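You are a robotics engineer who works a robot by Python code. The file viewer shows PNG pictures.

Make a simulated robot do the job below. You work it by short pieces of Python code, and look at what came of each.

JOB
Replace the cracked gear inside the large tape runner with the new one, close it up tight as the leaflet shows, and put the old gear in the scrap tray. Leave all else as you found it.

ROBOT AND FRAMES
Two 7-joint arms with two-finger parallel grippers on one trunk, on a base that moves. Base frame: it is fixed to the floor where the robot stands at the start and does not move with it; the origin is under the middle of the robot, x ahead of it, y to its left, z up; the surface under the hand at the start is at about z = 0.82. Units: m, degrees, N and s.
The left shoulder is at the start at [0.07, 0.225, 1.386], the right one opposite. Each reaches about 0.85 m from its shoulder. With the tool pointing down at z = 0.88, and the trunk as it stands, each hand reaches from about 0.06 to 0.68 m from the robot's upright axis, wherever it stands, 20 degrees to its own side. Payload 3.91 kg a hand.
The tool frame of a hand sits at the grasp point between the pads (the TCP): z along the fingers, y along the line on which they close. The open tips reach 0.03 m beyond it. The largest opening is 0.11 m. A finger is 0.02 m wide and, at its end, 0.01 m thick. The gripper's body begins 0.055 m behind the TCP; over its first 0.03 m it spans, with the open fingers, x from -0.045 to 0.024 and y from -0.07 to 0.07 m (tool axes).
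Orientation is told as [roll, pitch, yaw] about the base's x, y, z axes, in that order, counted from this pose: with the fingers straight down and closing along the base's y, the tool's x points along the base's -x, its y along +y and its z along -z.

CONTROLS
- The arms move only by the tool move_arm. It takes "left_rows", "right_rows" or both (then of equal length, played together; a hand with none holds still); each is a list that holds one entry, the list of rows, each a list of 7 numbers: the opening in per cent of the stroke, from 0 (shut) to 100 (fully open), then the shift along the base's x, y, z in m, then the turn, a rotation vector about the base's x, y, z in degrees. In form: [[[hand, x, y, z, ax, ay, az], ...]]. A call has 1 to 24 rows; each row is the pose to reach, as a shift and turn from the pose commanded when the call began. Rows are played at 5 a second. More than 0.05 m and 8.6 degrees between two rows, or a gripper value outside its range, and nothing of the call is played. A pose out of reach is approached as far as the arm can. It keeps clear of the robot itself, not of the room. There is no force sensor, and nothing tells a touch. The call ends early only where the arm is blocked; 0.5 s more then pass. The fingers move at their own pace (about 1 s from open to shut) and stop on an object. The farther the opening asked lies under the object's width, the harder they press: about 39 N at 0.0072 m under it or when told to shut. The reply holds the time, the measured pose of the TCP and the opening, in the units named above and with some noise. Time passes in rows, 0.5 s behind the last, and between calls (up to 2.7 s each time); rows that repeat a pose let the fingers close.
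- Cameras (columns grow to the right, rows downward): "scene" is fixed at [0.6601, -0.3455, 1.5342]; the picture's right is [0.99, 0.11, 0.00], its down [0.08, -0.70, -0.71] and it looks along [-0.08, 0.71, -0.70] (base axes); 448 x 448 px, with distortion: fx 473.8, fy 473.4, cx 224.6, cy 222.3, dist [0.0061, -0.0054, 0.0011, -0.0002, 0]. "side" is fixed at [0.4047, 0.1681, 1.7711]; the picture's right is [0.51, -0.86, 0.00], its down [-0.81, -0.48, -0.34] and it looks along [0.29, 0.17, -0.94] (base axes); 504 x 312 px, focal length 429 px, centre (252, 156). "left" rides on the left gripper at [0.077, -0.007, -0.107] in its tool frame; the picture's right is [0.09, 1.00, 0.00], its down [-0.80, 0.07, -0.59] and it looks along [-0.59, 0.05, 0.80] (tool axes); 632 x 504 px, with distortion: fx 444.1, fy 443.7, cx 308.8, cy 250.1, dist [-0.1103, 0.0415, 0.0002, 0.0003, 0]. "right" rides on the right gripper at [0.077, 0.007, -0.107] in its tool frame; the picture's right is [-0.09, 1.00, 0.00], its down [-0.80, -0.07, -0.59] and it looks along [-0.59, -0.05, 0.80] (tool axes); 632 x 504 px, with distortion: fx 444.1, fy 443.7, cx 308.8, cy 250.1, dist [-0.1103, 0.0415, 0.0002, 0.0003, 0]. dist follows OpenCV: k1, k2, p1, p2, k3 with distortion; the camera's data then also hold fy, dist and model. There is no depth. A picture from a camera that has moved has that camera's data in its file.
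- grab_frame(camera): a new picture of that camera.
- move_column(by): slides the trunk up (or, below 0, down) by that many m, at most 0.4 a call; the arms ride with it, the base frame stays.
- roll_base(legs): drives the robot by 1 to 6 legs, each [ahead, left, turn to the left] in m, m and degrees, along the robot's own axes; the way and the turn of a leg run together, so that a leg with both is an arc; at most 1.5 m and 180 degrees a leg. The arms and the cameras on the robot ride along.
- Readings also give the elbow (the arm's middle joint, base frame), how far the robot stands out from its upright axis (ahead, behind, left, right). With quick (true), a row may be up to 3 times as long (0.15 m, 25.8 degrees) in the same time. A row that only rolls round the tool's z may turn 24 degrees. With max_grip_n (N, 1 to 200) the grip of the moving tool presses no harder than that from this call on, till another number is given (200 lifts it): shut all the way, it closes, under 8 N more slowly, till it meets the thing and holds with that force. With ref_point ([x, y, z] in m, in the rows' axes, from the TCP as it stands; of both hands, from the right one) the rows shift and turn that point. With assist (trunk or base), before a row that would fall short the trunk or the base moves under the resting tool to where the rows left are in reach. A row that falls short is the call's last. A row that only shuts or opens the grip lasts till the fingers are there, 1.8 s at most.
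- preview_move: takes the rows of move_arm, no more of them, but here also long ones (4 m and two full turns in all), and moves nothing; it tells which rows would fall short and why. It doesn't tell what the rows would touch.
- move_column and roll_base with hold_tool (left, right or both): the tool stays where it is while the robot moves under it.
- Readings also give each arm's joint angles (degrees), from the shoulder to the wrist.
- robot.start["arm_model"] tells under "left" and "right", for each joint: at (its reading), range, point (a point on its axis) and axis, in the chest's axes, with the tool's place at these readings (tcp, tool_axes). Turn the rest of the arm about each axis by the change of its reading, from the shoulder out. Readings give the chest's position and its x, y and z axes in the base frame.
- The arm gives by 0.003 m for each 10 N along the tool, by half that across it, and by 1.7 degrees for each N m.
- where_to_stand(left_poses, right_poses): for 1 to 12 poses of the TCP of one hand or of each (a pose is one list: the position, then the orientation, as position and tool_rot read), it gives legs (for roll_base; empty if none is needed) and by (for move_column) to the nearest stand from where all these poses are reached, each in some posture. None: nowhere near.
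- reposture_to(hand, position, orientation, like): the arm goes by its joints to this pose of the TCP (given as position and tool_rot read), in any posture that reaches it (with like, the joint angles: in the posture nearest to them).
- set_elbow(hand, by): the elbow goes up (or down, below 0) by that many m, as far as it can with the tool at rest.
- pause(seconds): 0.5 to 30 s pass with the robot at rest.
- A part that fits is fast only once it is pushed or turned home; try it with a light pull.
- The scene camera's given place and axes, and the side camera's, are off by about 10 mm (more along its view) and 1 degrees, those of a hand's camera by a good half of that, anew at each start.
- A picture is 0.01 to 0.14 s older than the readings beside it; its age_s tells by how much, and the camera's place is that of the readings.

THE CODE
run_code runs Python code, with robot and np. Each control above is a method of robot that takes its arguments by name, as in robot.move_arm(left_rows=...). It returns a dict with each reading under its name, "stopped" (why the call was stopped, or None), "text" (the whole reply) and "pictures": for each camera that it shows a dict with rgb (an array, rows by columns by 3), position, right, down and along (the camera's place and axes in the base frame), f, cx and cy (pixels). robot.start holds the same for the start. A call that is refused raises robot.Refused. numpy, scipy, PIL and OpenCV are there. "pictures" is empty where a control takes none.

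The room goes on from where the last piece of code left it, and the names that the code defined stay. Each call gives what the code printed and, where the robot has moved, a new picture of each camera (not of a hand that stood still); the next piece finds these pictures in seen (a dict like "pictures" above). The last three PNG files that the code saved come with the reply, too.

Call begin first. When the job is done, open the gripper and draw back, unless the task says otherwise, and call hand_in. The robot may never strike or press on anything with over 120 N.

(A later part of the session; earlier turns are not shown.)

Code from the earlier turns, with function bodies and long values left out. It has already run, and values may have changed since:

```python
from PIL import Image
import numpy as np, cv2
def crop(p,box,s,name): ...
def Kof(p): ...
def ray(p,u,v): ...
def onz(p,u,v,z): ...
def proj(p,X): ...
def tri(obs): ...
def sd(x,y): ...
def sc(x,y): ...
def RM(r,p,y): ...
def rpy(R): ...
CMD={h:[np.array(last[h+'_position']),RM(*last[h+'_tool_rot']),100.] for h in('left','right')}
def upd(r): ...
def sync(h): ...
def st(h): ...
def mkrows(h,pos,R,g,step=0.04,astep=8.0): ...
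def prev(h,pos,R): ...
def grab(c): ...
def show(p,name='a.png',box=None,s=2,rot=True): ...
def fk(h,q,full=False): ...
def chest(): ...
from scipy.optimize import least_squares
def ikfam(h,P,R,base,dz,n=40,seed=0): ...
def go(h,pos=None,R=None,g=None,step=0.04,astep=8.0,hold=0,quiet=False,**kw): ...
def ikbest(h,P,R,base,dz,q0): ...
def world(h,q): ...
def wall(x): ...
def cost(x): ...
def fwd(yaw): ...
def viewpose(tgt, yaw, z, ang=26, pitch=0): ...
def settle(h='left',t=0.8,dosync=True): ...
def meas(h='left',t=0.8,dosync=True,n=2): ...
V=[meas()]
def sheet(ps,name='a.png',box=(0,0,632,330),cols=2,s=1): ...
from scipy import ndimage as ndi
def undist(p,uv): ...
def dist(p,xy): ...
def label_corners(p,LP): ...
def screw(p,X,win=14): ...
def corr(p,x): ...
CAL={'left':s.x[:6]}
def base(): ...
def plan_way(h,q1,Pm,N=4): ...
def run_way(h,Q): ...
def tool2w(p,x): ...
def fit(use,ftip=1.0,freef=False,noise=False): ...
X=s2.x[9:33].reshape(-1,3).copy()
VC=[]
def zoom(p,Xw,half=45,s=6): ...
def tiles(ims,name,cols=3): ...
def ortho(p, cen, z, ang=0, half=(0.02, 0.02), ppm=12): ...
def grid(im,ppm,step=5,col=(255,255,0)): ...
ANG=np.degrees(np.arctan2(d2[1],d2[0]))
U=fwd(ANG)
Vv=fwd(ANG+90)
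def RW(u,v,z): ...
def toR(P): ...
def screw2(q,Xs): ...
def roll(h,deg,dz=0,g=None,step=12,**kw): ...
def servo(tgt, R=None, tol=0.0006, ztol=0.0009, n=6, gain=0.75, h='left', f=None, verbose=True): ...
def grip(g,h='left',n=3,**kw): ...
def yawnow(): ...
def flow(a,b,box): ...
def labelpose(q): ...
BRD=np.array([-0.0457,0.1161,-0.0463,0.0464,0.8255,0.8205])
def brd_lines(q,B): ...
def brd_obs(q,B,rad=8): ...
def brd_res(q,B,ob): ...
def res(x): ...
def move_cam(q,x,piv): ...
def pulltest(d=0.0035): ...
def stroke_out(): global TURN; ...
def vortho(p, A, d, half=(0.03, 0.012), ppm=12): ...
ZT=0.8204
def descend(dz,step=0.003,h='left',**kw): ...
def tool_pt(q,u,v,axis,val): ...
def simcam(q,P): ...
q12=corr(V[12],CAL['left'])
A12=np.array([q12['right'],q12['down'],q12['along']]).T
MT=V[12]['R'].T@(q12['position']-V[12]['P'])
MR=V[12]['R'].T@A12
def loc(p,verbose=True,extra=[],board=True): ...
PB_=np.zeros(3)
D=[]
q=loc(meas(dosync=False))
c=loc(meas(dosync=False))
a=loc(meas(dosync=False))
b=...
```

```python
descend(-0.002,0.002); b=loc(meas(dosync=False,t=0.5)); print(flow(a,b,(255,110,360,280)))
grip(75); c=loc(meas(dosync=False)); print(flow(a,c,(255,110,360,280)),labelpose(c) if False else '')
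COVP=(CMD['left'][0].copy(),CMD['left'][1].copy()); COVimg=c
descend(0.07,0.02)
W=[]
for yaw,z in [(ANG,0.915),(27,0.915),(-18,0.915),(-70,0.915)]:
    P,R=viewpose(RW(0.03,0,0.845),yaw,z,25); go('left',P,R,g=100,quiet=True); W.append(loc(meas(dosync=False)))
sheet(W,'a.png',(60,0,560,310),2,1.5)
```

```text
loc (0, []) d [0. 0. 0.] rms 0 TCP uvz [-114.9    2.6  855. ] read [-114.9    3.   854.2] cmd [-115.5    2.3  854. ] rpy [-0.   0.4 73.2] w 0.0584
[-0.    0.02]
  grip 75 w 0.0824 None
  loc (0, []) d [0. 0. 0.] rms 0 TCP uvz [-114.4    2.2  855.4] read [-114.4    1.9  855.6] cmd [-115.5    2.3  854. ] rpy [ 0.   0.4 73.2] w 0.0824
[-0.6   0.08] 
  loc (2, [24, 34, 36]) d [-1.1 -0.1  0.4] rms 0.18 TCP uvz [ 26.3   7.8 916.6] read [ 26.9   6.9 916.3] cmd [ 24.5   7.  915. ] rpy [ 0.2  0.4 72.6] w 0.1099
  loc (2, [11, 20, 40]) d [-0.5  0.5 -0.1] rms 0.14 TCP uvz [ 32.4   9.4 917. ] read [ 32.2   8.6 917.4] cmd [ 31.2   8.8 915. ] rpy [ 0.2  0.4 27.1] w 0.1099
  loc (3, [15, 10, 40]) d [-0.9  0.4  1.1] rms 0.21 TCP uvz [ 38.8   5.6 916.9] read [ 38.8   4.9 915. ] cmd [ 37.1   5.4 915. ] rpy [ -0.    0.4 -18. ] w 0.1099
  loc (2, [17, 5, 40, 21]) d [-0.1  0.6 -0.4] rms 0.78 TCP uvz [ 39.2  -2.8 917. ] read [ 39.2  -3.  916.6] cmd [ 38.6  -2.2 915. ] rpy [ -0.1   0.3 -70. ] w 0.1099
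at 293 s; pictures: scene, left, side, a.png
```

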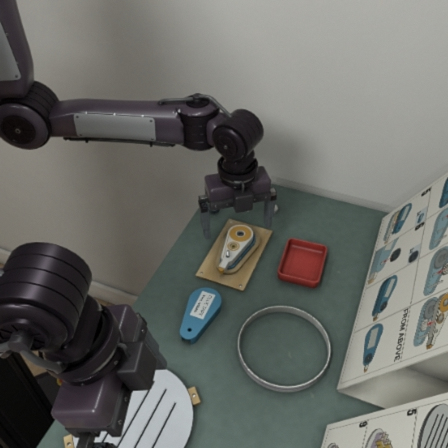

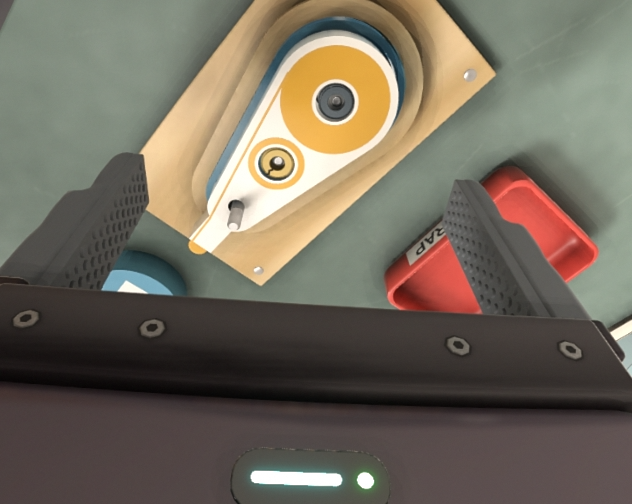

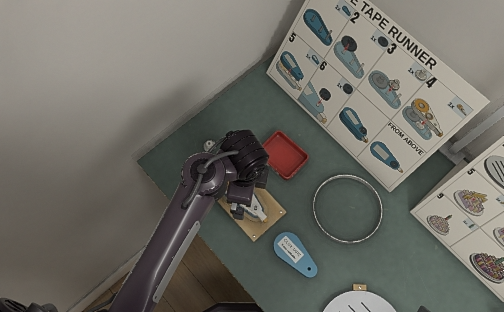

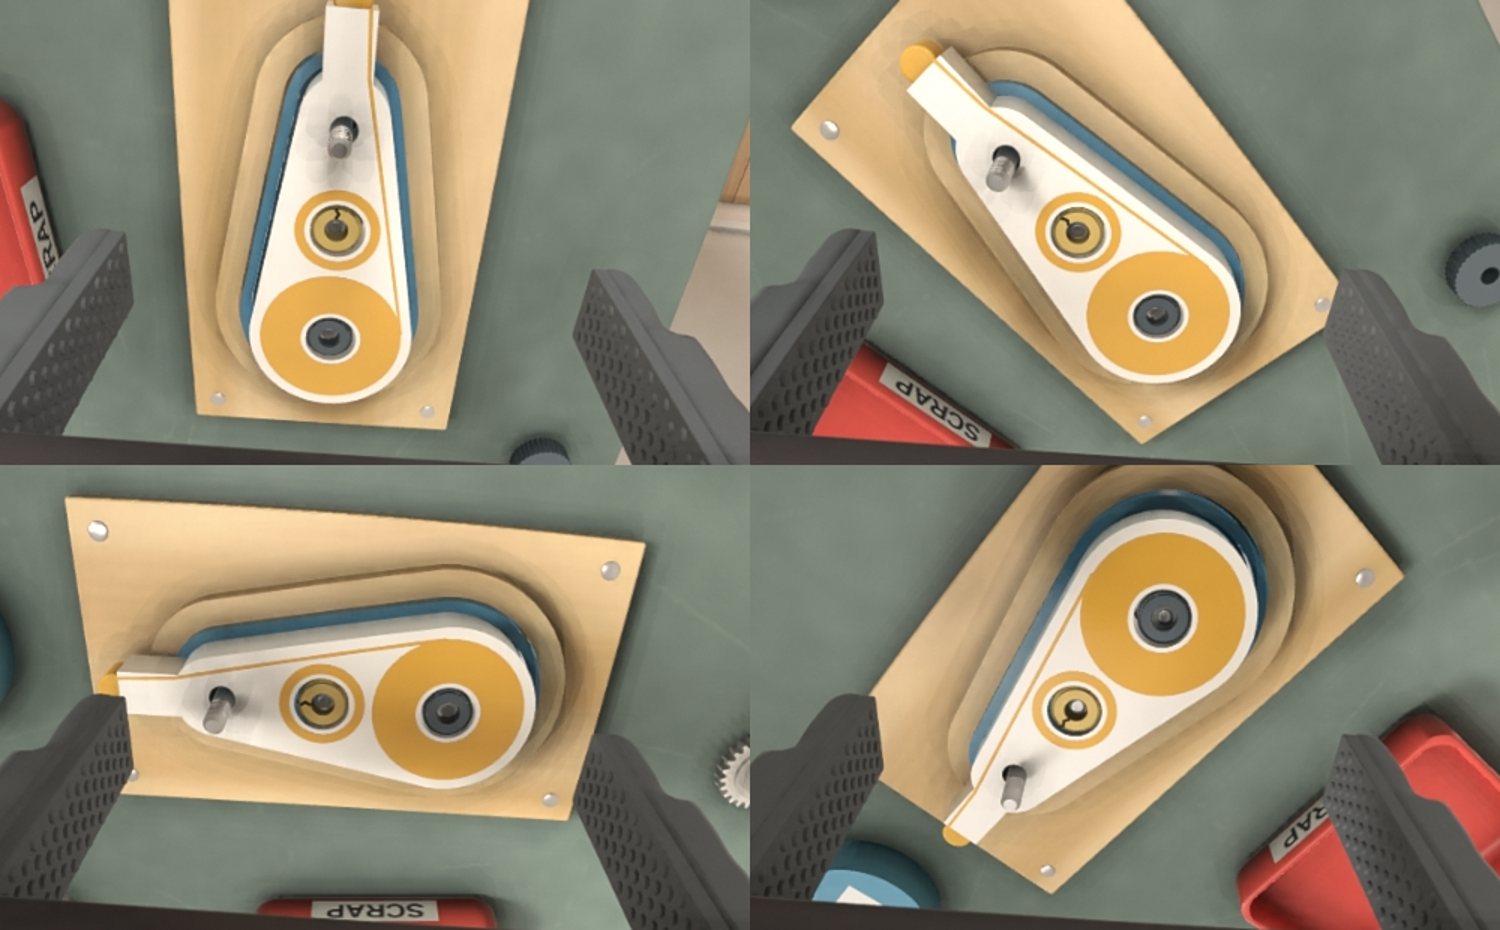

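```python
def circ_pts(q,c,r,ch,sign,rad=3,angs=None,minstep=8):
    im=q['rgb'].astype(np.float32)@np.array(ch,np.float32);out=[]
    for a in (np.linspace(0,360,48,endpoint=False) if angs is None else angs):
        d=fwd(ANG+a);A,B=proj(q,[c+d*r,c+d*(r+0.001)]);nn=(B-A)/np.linalg.norm(B-A)
        if not(4<A[0]<627 and 4<A[1]<300): continue
        ts=np.linspace(-rad-1,rad+1,(2*rad+2)*6+1);xy=A+ts[:,None]*nn;v=ndi.map_coordinates(im,[xy[:,1],xy[:,0]],order=1)
        g=sign*np.gradient(v)*6;j=np.argmax(g[6:-6])+6
        if g[j]<minstep: continue
        w=np.maximum(g[j-6:j+7],0)**2;out.append(A+nn*(w@ts[j-6:j+7])/w.sum())
    return np.array(out)
def fitcirc(qs,c,r,ch,sign,fixz=False,fixr=False,rads=(6,3,2),angs=None,minstep=8,verbose=True):
    x=np.r_[c,r]
    for rad in rads:
        rs=[]
        for q in qs:
            P=circ_pts(q,x[:3],x[3],ch,sign,rad,angs,minstep)
            if len(P)<3: continue
            xy=undist(q,P);rs.append((q['position'],xy[:,:1]*q['right']+xy[:,1:]*q['down']+q['along']))
        def res(y):
            return np.concatenate([(np.linalg.norm((o+d*((y[2]-o[2])/d[:,2])[:,None])[:,:2]-y[:2],axis=1)-y[3])*1000 for o,d in rs]+[[(y[2]-c[2])*(1e6 if fixz else 10),(y[3]-r)*(1e6 if fixr else 10)]])
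        s=least_squares(res,x,x_scale=0.001,loss='cauchy',f_scale=0.15);x=s.x
    if verbose: print('  circle uvz',(toR(x[:3])*1000).round(2),'dia',round(x[3]*2000,2),'mad',np.median(np.abs(s.fun)).round(3),len(s.fun))
    return x
def s4(i,x,y): return (W[i],60+(x-750*(i%2))/1.5,(y-465*(i//2))/1.5)
big,e=tri([s4(0,329,338),s4(1,1157,315),s4(2,447,712),s4(3,1163,618)]);print(toR(big),e)
sm,e=tri([s4(0,337,230),s4(1,1078,232),s4(2,322,703),s4(3,1074,710)]);print(toR(sm),e)
sd_,e=tri([s4(0,339,148),s4(1,999,180),s4(2,214,723),s4(3,1012,803)]);print(toR(sd_),e)
CB=fitcirc(W,big,0.0225,(0,0,1),1); CS=fitcirc(W,sm,0.012,(0,0,1),1)
Image.fromarray(np.vstack([grid(ortho(W[i],RW(0.03,0,0),CB[2],ANG,(0.072,0.034),10),10) for i in (0,2)])).save('a.png')
```

```text
[0.0642 0.0012 0.8496] [0.1, 0.2, 0.1, 0.2]
[0.0278 0.0014 0.8498] [0.1, 0.1, 0.1, 0.2]
[-0.0002  0.0005  0.8655] [0.3, 0.6, 0.1, 0.8]
  circle uvz [ 64.09   1.35 850.54] dia 44.19 mad 0.05 194
  circle uvz [ 27.7    1.34 850.55] dia 24.53 mad 0.038 194
at 293 s; pictures: a.png
```

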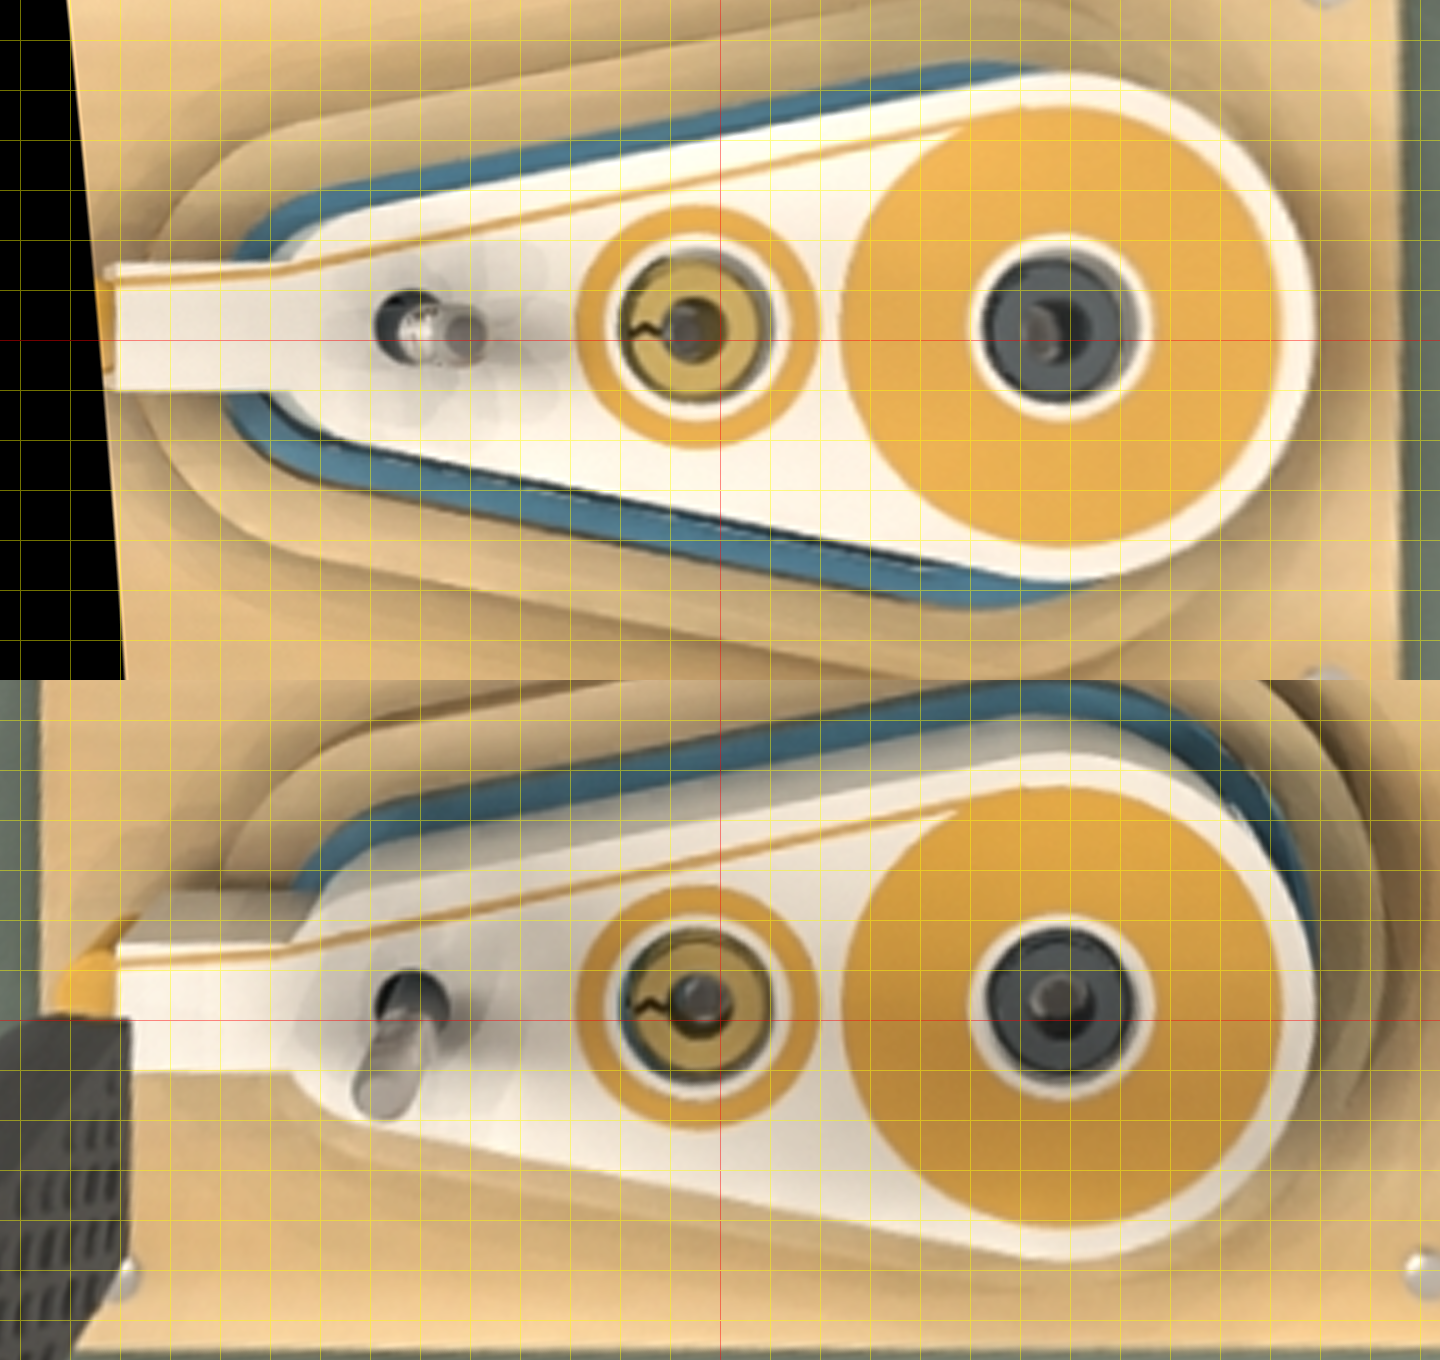

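```python
sl=np.radians(11.6); dside=-(U*np.cos(sl)+Vv*np.sin(sl)); nside=Vv*np.cos(sl)-U*np.sin(sl)
A1=RW(0.0641,0.00135,0.84)+nside*0.0254+dside*0.035
A2=RW(0.0641,0.001,0.84)+nside*0.029+dside*0.035
A3=RW(0.065,0.0,0.84)+nside*0.029+dside*0.035
tiles([grid(vortho(W[2],A1,dside,(0.035,0.02),10),10),grid(vortho(W[2],A2,dside,(0.035,0.02),10),10),grid(vortho(VC[10],A3,dside,(0.035,0.02),10),10),grid(vortho(VC[9],A3,dside,(0.035,0.02),10),10)],'a.png',2)
```

```text
at 293 s; pictures: a.png
```

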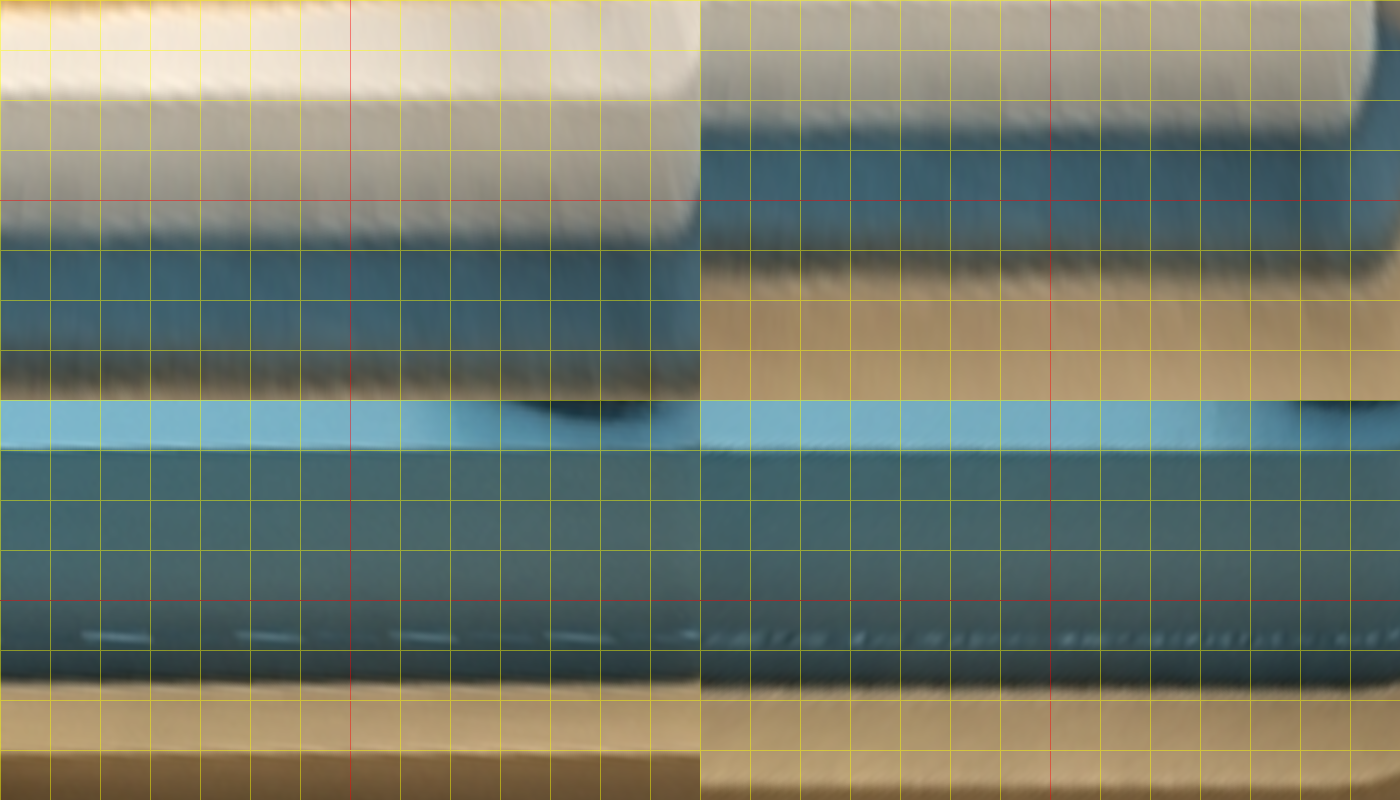

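```python
OFF=np.array([1.3,0.4,1.7])/1000   # seen minus commanded, in u,v,z
def cmdfor(u,v,z): return RW(u-OFF[0],v-OFF[1],z-OFF[2])
go('left',cmdfor(0.0555,0.0013,0.91),RM(0,0,ANG),g=66,quiet=True); q=loc(meas(dosync=False))
go('left',cmdfor(0.0555,0.0013,0.878),quiet=True,step=0.008); q=loc(meas(dosync=False))
q=servo(RW(0.0555,0.0013,0.8705),tol=0.0007,ztol=0.0007,n=3,gain=0.9)
show(q,'a.png',(100,0,520,310),2.5,rot=False)
```

```text
loc (2, [24, 17, 30]) d [-0.2 -0.3  0.1] rms 0.25 TCP uvz [ 54.6   1.5 910.7] read [ 54.7   0.5 910.4] cmd [ 54.2   0.9 908.3] rpy [ 0.1  0.3 72.7] w 0.0728
  loc (2, [24, 15, 22]) d [-0.1 -0.4  1.3] rms 0.34 TCP uvz [ 54.6   1.8 879.2] read [ 55.1   2.1 877.7] cmd [ 54.2   0.9 876.3] rpy [ 0.2  0.3 72.7] w 0.0728
  servo it 1 n (2, [18, 14, 20]) err uvz [0.36 0.13 0.14] TCP [ 55.9   1.4 870.6] cmd [ 55.    0.5 868.5] [ 0.1  0.2 72.7] w 0.0728
at 302 s; pictures: scene, left, side, a.png
```

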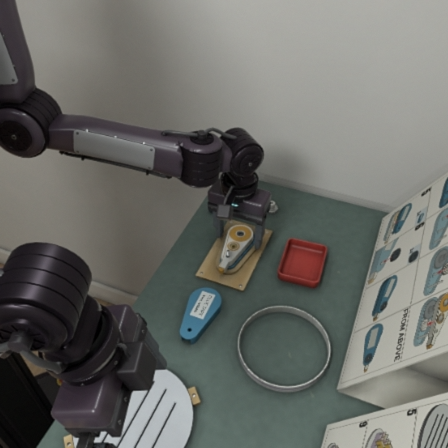

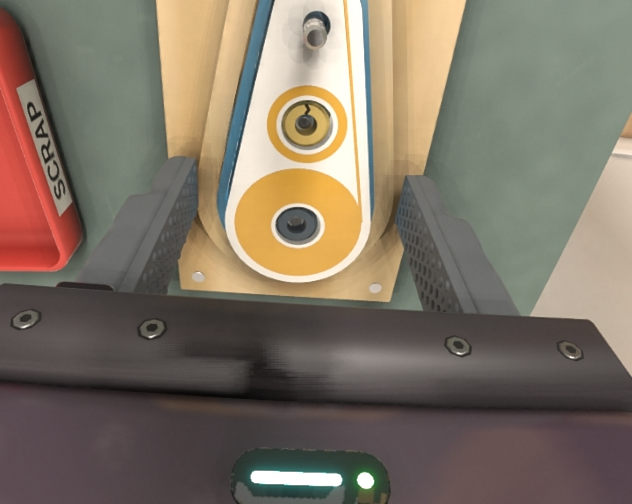

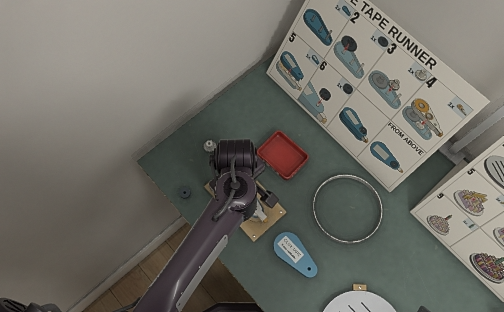

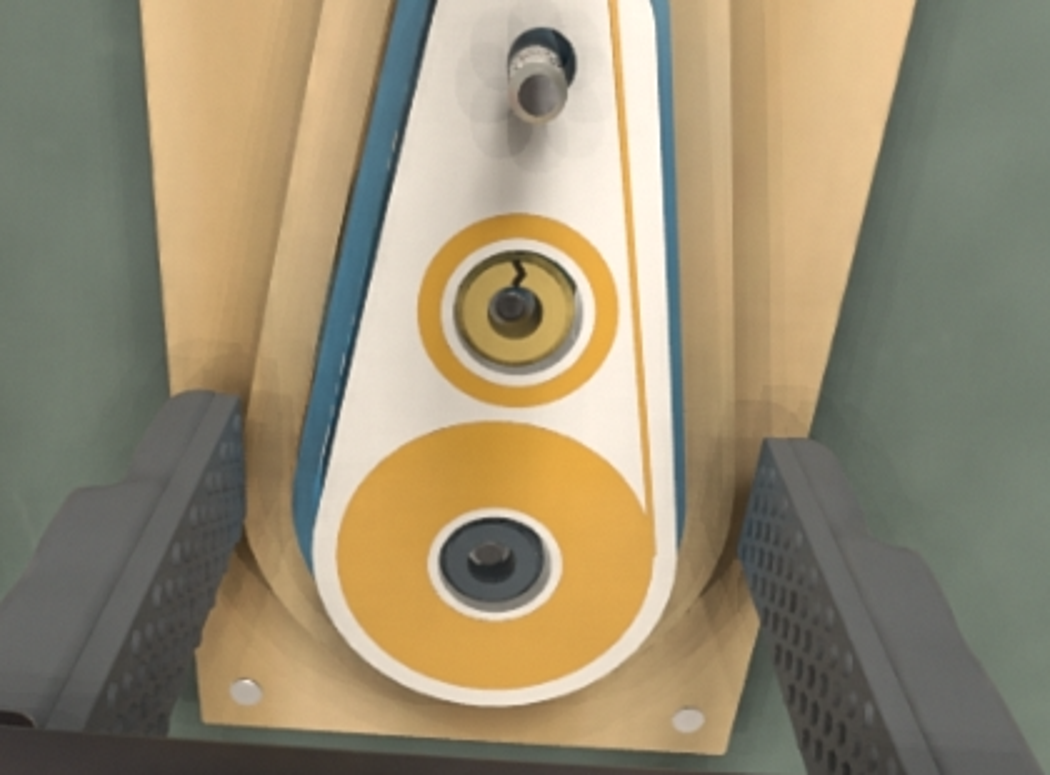

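```python
grip(0,max_grip_n=18); CAS0=loc(meas(dosync=False))
Z=[CAS0]
for d in (0.003,0.005,0.006):
    descend(d,0.0012); Z.append(loc(meas(dosync=False)))
sheet(Z,'a.png',(190,0,430,300),4,1.6)
```

```text
grip 0 w 0.0507 None
  loc (0, [16, 17, 18]) d [-0.9 -0.1  1. ] rms 0.15 TCP uvz [ 56.1   1.7 870.6] read [ 57.1   0.5 869.7] cmd [ 55.    0.5 868.5] rpy [ 0.2  0.2 72.7] w 0.0507
  loc (0, [20, 17, 17]) d [-0.3  0.   1.4] rms 0.16 TCP uvz [ 56.7   1.6 873.7] read [ 56.2   1.3 872.3] cmd [ 55.    0.5 871.5] rpy [ 0.1  0.3 72.7] w 0.0507
  loc (0, [21, 18, 18]) d [-1.2 -0.1  0.4] rms 0.15 TCP uvz [ 55.2   1.3 878. ] read [ 55.5  -0.4 877.7] cmd [ 55.    0.5 876.5] rpy [ 0.1  0.2 72.7] w 0.0507
  loc (0, [11, 18, 17]) d [-1.   0.1  0.8] rms 0.13 TCP uvz [ 55.9   1.4 884.8] read [ 56.4   0.6 883.9] cmd [ 55.    0.5 882.5] rpy [ 0.2  0.2 72.7] w 0.0507
at 311 s; pictures: scene, left, side, a.png
```

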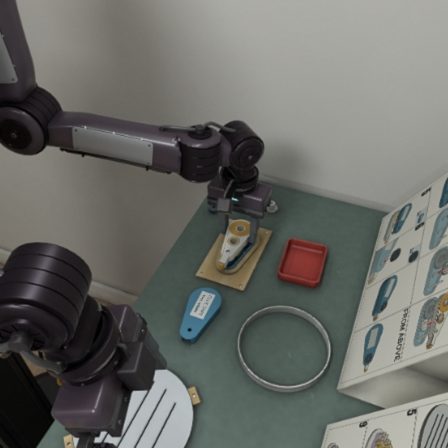

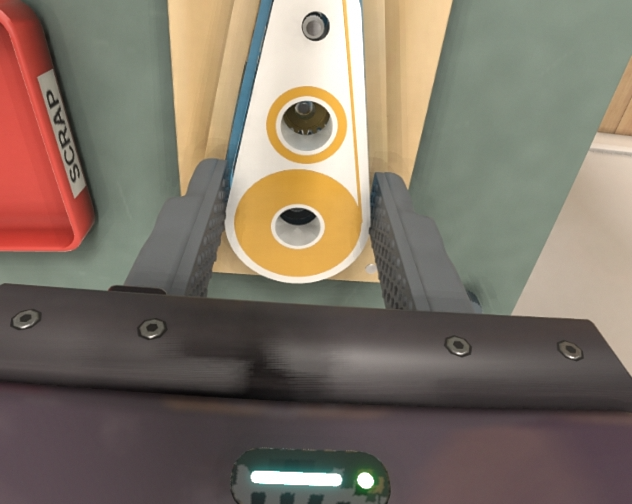

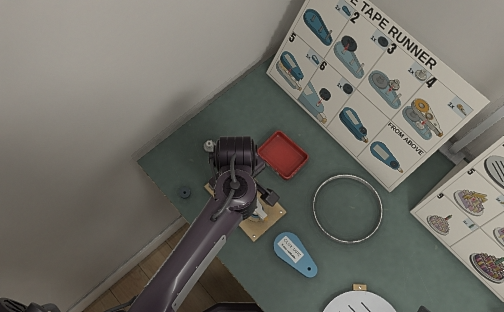

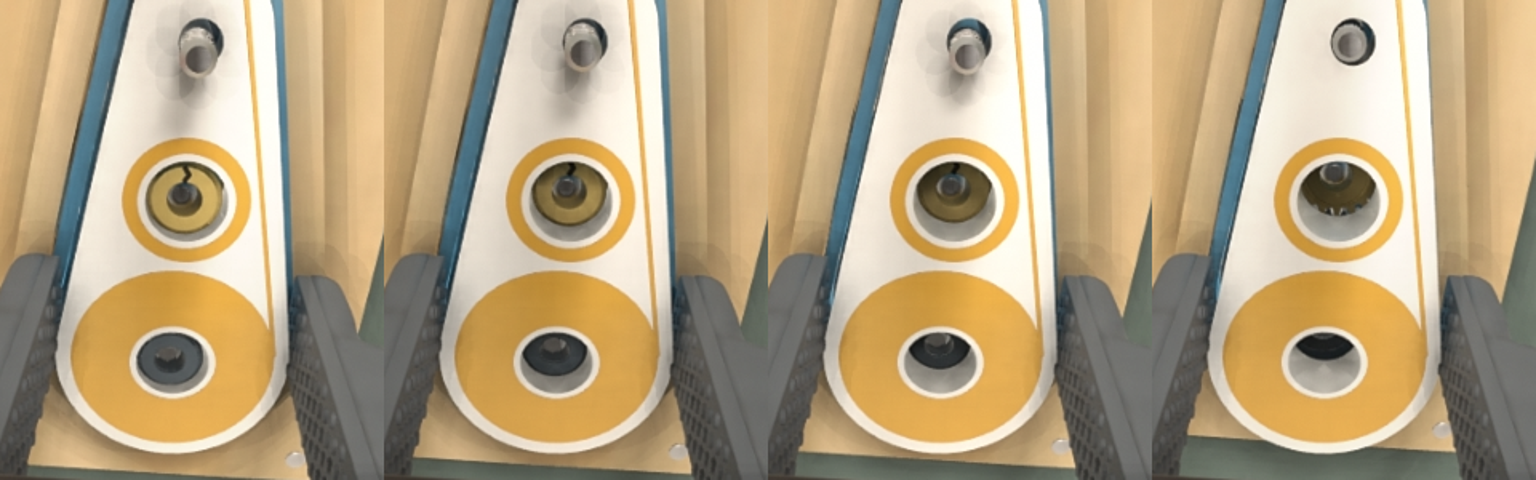

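```python
descend(0.012,0.002); descend(0.025,0.006); q=loc(meas(dosync=False))
go('left',cmdfor(-0.071,0.087,0.92),quiet=True,step=0.02)
go('left',cmdfor(-0.071,0.087,0.862),quiet=True,step=0.01); a=loc(meas(dosync=False))
print([ (toR(onz(a,u,v,ZT))*1000).round(0) for u,v in [(450,100),(430,200)]])
```

```text
loc (0, [18, 19]) d [ 0.3 -0.1  0.5] rms 0.14 TCP uvz [ 56.5   0.4 921. ] read [ 56.   -0.5 920.2] cmd [ 55.    0.5 919.5] rpy [ 0.2  0.2 72.7] w 0.0507
  loc (0, []) d [0. 0. 0.] rms 0 TCP uvz [-71.   87.6 862.2] read [-70.8  87.1 861.3] cmd [-72.3  86.6 860.3] rpy [ 0.1  0.1 72.6] w 0.0507
[array([-105.,  137.,  820.]), array([-66., 140., 820.])]
at 319 s; pictures: scene, left, side
```

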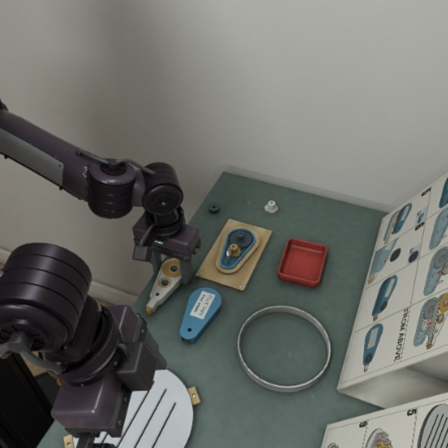

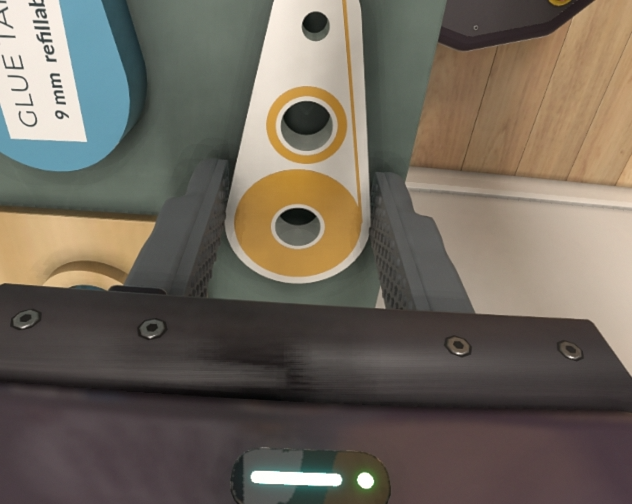

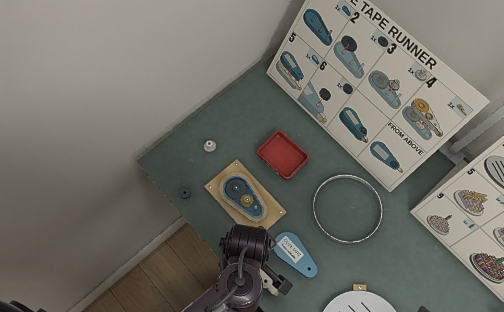

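```python
go('left',cmdfor(-0.072,0.080,0.858),quiet=True,step=0.004); a=loc(meas(dosync=False))
descend(-0.0052,0.0015); b=loc(meas(dosync=False)); print(flow(a,b,(250,80,365,280)))
grip(62); c=loc(meas(dosync=False)); print(flow(a,c,(250,80,365,280)))
CASP=(CMD['left'][0].copy(),CMD['left'][1].copy()); CASimg=c
descend(0.065,0.015)
W=[]
for yaw,z in [(ANG,0.91),(27,0.91),(-18,0.91),(-70,0.91)]:
    P,R=viewpose(RW(0.03,0,0.845),yaw,z,25); go('left',P,R,g=100,quiet=True); W.append(loc(meas(dosync=False)))
sheet(W,'a.png',(60,0,560,310),2,1.5)
```

```text
loc (0, []) d [0. 0. 0.] rms 0 TCP uvz [-72.4  78.4 857.7] read [-72.3  78.9 857.8] cmd [-73.3  79.6 856.3] rpy [ 0.   0.1 72.7] w 0.0507
  loc (0, []) d [0. 0. 0.] rms 0 TCP uvz [-72.2  79.1 852.2] read [-72.1  78.7 852. ] cmd [-73.3  79.6 851.1] rpy [ 0.2  0.2 72.8] w 0.0507
[0.01 0.03]
  grip 62 w 0.0687 None
  loc (0, []) d [0. 0. 0.] rms 0 TCP uvz [-72.6  79.6 851.9] read [-72.5  79.6 851.9] cmd [-73.3  79.6 851.1] rpy [ 0.2  0.2 72.8] w 0.0687
[0.07 0.07]
  loc (2, [24, 34, 36]) d [-1.7 -0.  -0.2] rms 0.19 TCP uvz [ 26.7   7.8 912. ] read [ 27.3   5.3 911.6] cmd [ 26.8   7.  910. ] rpy [-0.   0.2 72.7] w 0.1098
  loc (2, [10, 20, 40]) d [-0.3 -0.5  0.3] rms 0.15 TCP uvz [ 34.1   7.3 911.6] read [ 35.1   8.1 911.8] cmd [ 32.8   7.2 910. ] rpy [ 0.3  0.5 27. ] w 0.1098
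  loc (3, [15, 12, 39]) d [-1.2 -0.6  0.2] rms 0.18 TCP uvz [ 38.3   3.7 912.3] read [ 39.5   3.3 912.2] cmd [ 37.    3.1 910. ] rpy [  0.1   0.4 -17.9] w 0.1098
  loc (2, [19, 6, 40, 15]) d [-0.3  0.7  1.3] rms 0.22 TCP uvz [ 38.1  -3.3 911.7] read [ 38.6  -4.  910.8] cmd [ 36.8  -3.6 910. ] rpy [ -0.    0.2 -69.9] w 0.1098
at 336 s; pictures: scene, left, side, a.png
```

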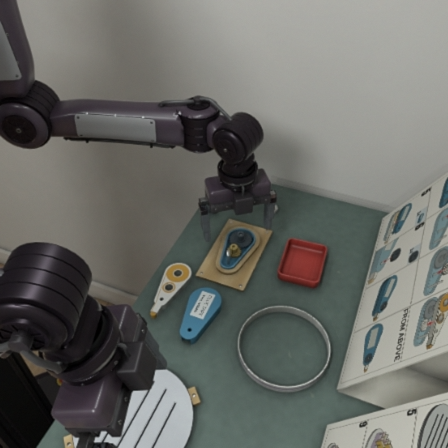

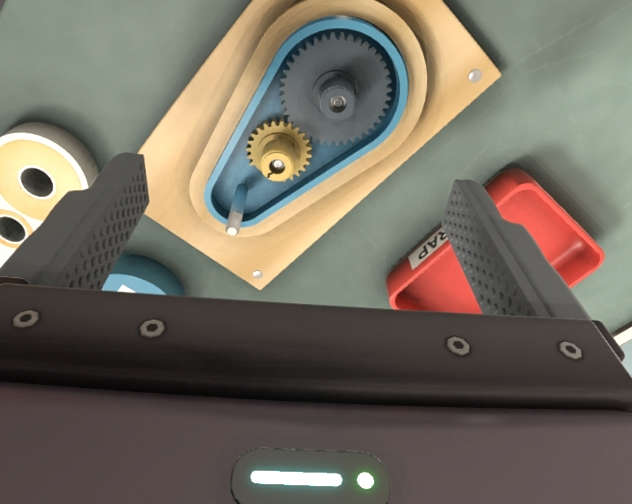

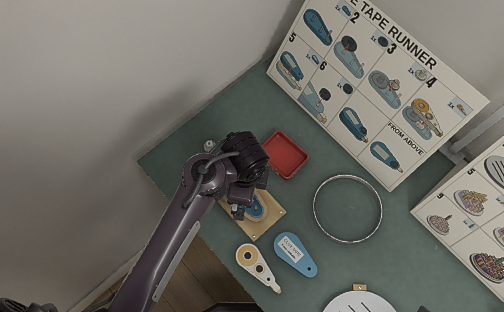

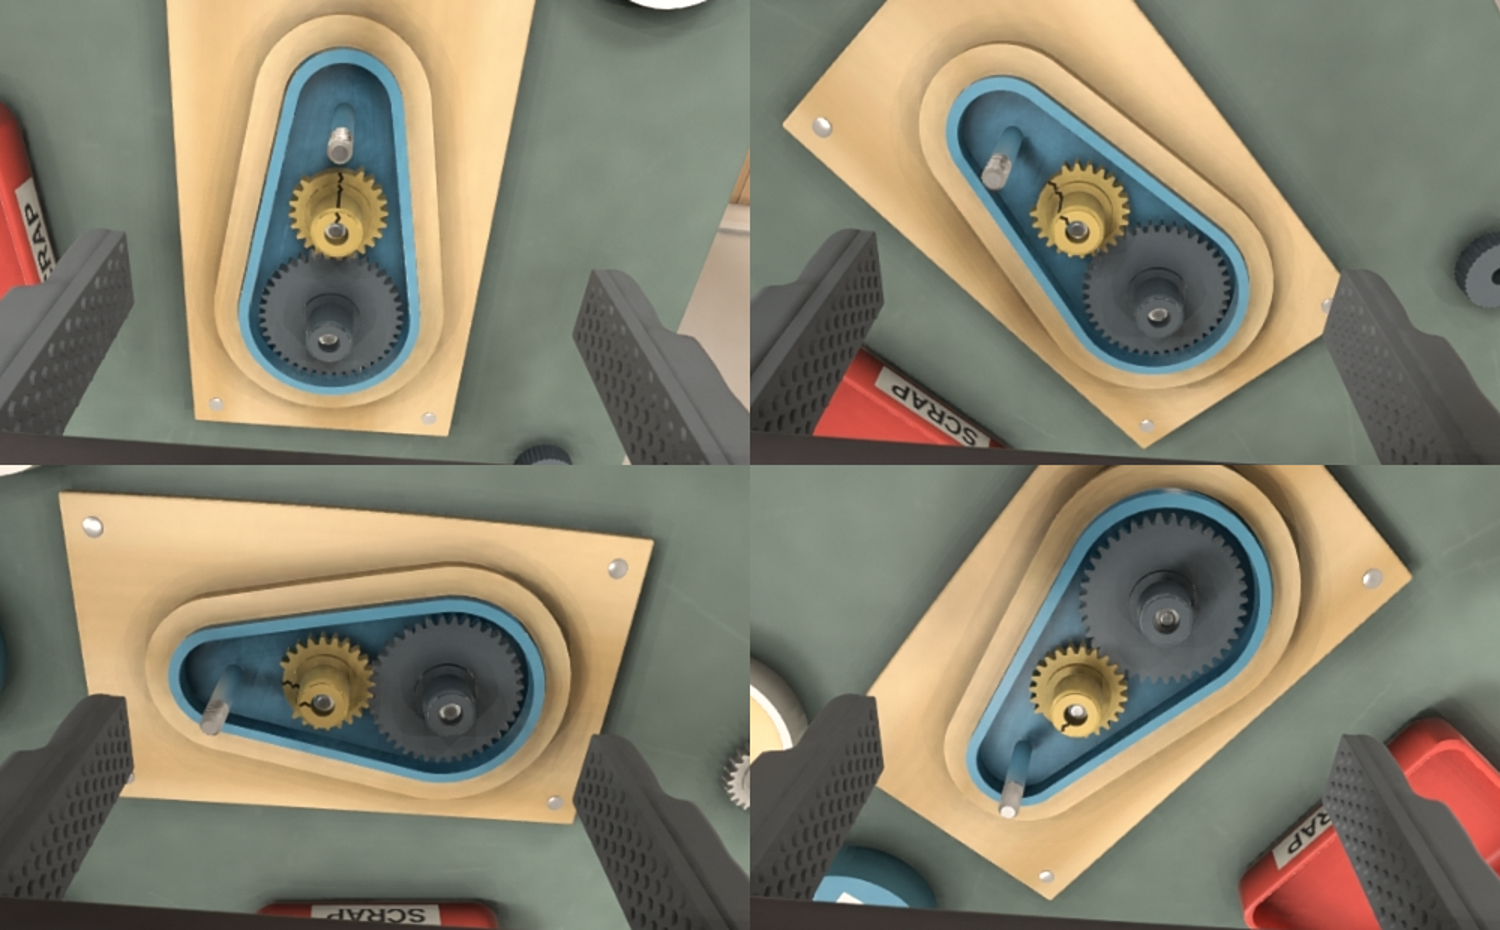

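```python
WO=W
HB=fitcirc(W,RW(0.0278,0.0013,0.8495),0.0034,(1,0.5,-1.5),1,rads=(3,2,2))
pin,e=tri([s4(0,336,229),s4(1,1077,229),s4(2,323,702),s4(3,1077,710)]);print(toR(pin)*1000,e)
pin2,e=tri([s4(0,328,339),s4(1,1158,314),s4(2,451,711),s4(3,1166,618)]);print(toR(pin2)*1000,e)
sd_,e=tri([s4(0,339,153),s4(1,994,180),s4(2,210,726),s4(3,1007,811)]);print(toR(sd_)*1000,e)
tiles([grid(ortho(W[i],RW(0.04,0.001,0),z,ANG,(0.03,0.018),12),12) for z in (0.8335,0.8355) for i in (2,3)],'a.png',2)
```

```text
circle uvz [ 27.65   0.86 849.32] dia 6.6 mad 0.079 194
[ 27.8388   0.583  846.4351] [0.4, 0.1, 0.2, 0.1]
[ 64.3204   0.6274 846.9948] [0.1, 0.1, 0.3, 0.2]
[ -0.3828   0.6531 867.0447] [0.2, 0.2, 0.2, 0.2]
at 336 s; pictures: a.png
```

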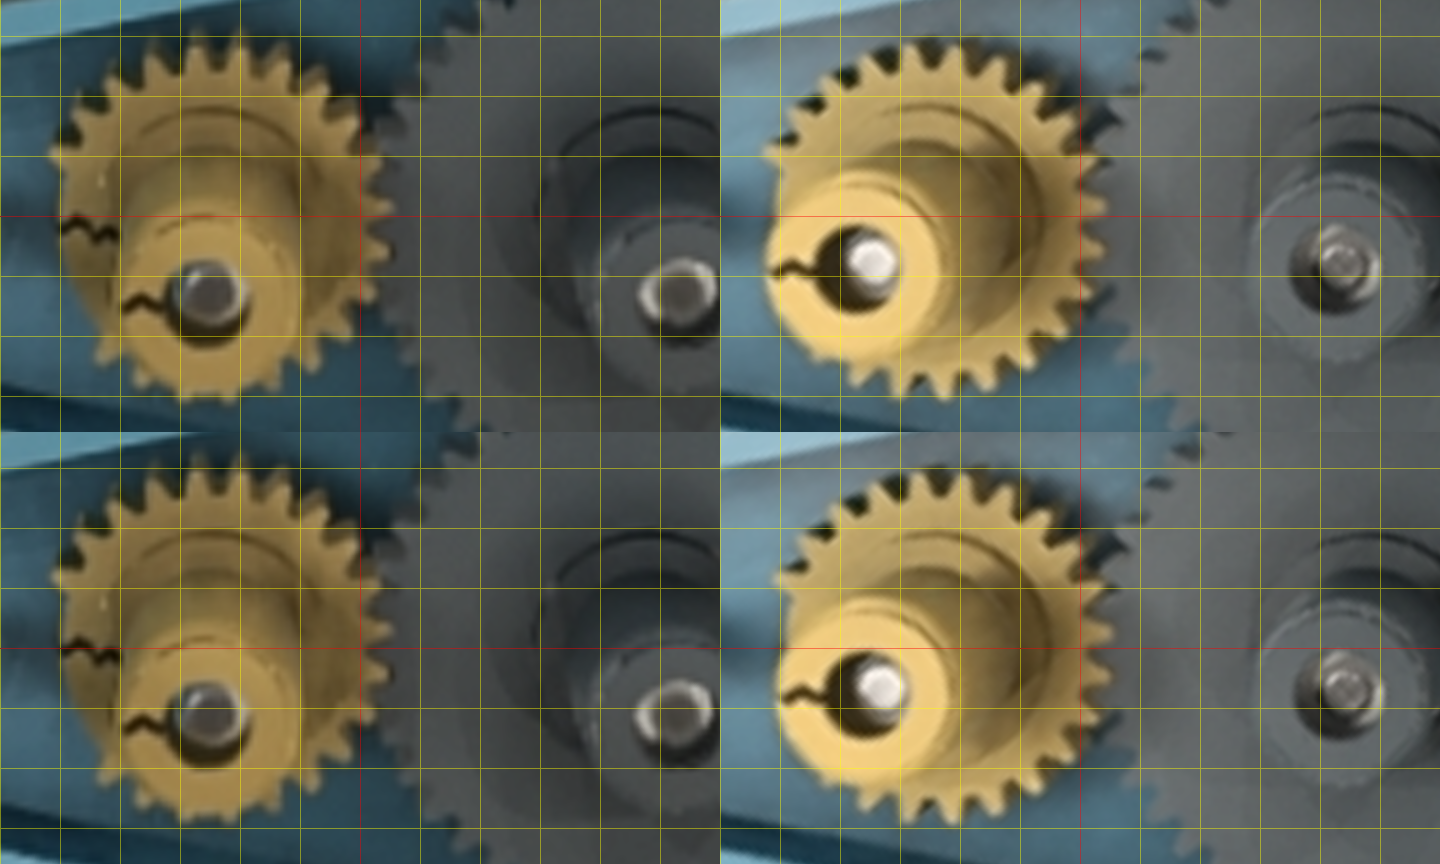

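```python
go('left',cmdfor(0.0277,0.0008,0.905),RM(0,0,ANG),g=30,quiet=True); q=loc(meas(dosync=False))
go('left',cmdfor(0.0277,0.0008,0.882),quiet=True,step=0.008); q=loc(meas(dosync=False))
q=servo(RW(0.0277,0.0008,0.8712),tol=0.0006,ztol=0.0007,n=4,gain=0.9)
show(q,'a.png',(150,30,470,300),3,rot=False)
```

```text
loc (0, [17, 21, 22]) d [-1.1  0.1 -0. ] rms 0.16 TCP uvz [ 28.    1.3 904.8] read [ 28.5  -0.1 905.1] cmd [ 26.4   0.4 903.3] rpy [ 0.1  0.6 72.7] w 0.0329
  loc (0, [23, 20]) d [ 0.1 -0.   0.8] rms 0.09 TCP uvz [ 27.2   1.6 882.7] read [ 26.7   1.6 881.3] cmd [ 26.4   0.4 880.3] rpy [ 0.1  0.4 72.7] w 0.0329
  servo it 2 n (0, [22, 20]) err uvz [ 0.11  0.12 -0.59] TCP [ 27.8   0.9 870.6] cmd [ 26.1  -0.3 868.4] [ 0.1  0.5 72.7] w 0.0329
at 345 s; pictures: scene, left, side, a.png
```

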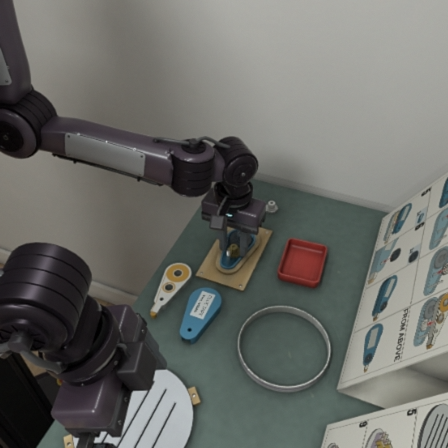

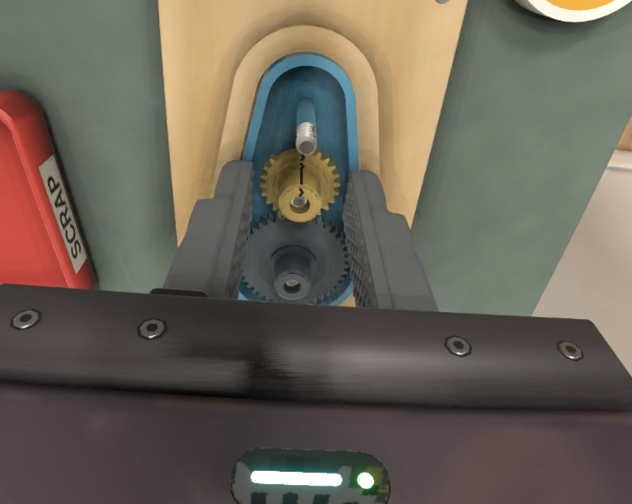

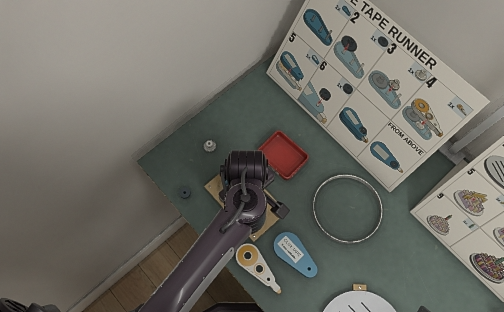

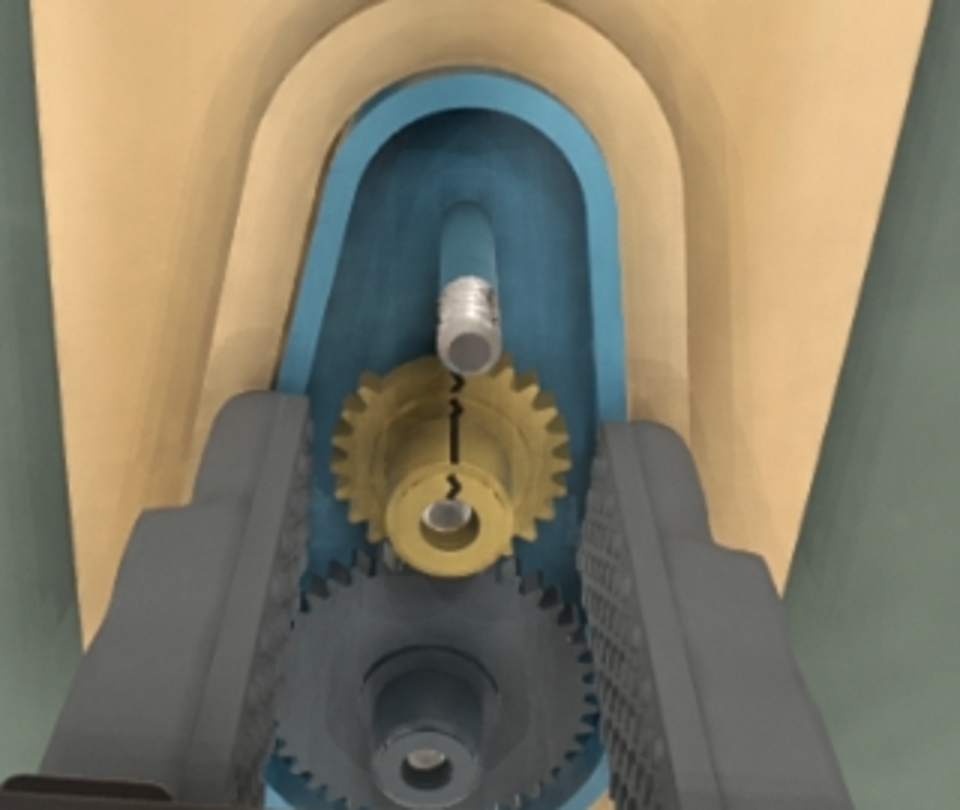

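```python
grip(0,max_grip_n=15); G0=loc(meas(dosync=False))
Z=[G0]
for d in (0.004,0.007,0.009):
    descend(d,0.0012); Z.append(loc(meas(dosync=False)))
sheet(Z,'a.png',(220,30,390,300),4,2.2)
```

```text
grip 0 w 0.0144 None
  loc (0, [29, 29]) d [-0.3  0.1  1.1] rms 0.09 TCP uvz [ 27.5   0.9 870.6] read [ 27.7   0.9 869.3] cmd [ 26.1  -0.3 868.4] rpy [ 0.1  0.3 72.7] w 0.0144
  loc (0, [30, 28]) d [-0.2  0.1  1.4] rms 0.1 TCP uvz [ 27.7   1.2 874.7] read [ 28.    0.7 873.2] cmd [ 26.1  -0.3 872.4] rpy [ 0.   0.4 72.7] w 0.0144
  loc (0, [32, 28]) d [-1.   0.2  1.5] rms 0.1 TCP uvz [ 28.    0.7 881.5] read [ 28.2  -0.4 879.8] cmd [ 26.1  -0.3 879.4] rpy [ 0.1  0.3 72.7] w 0.0144
  loc (0, [33, 29]) d [-1.   0.2  1.1] rms 0.14 TCP uvz [ 28.5   0.6 890.5] read [ 28.5  -1.1 889.8] cmd [ 26.1  -0.3 888.4] rpy [ 0.1  0.4 72.7] w 0.0144
at 355 s; pictures: scene, left, side, a.png
```

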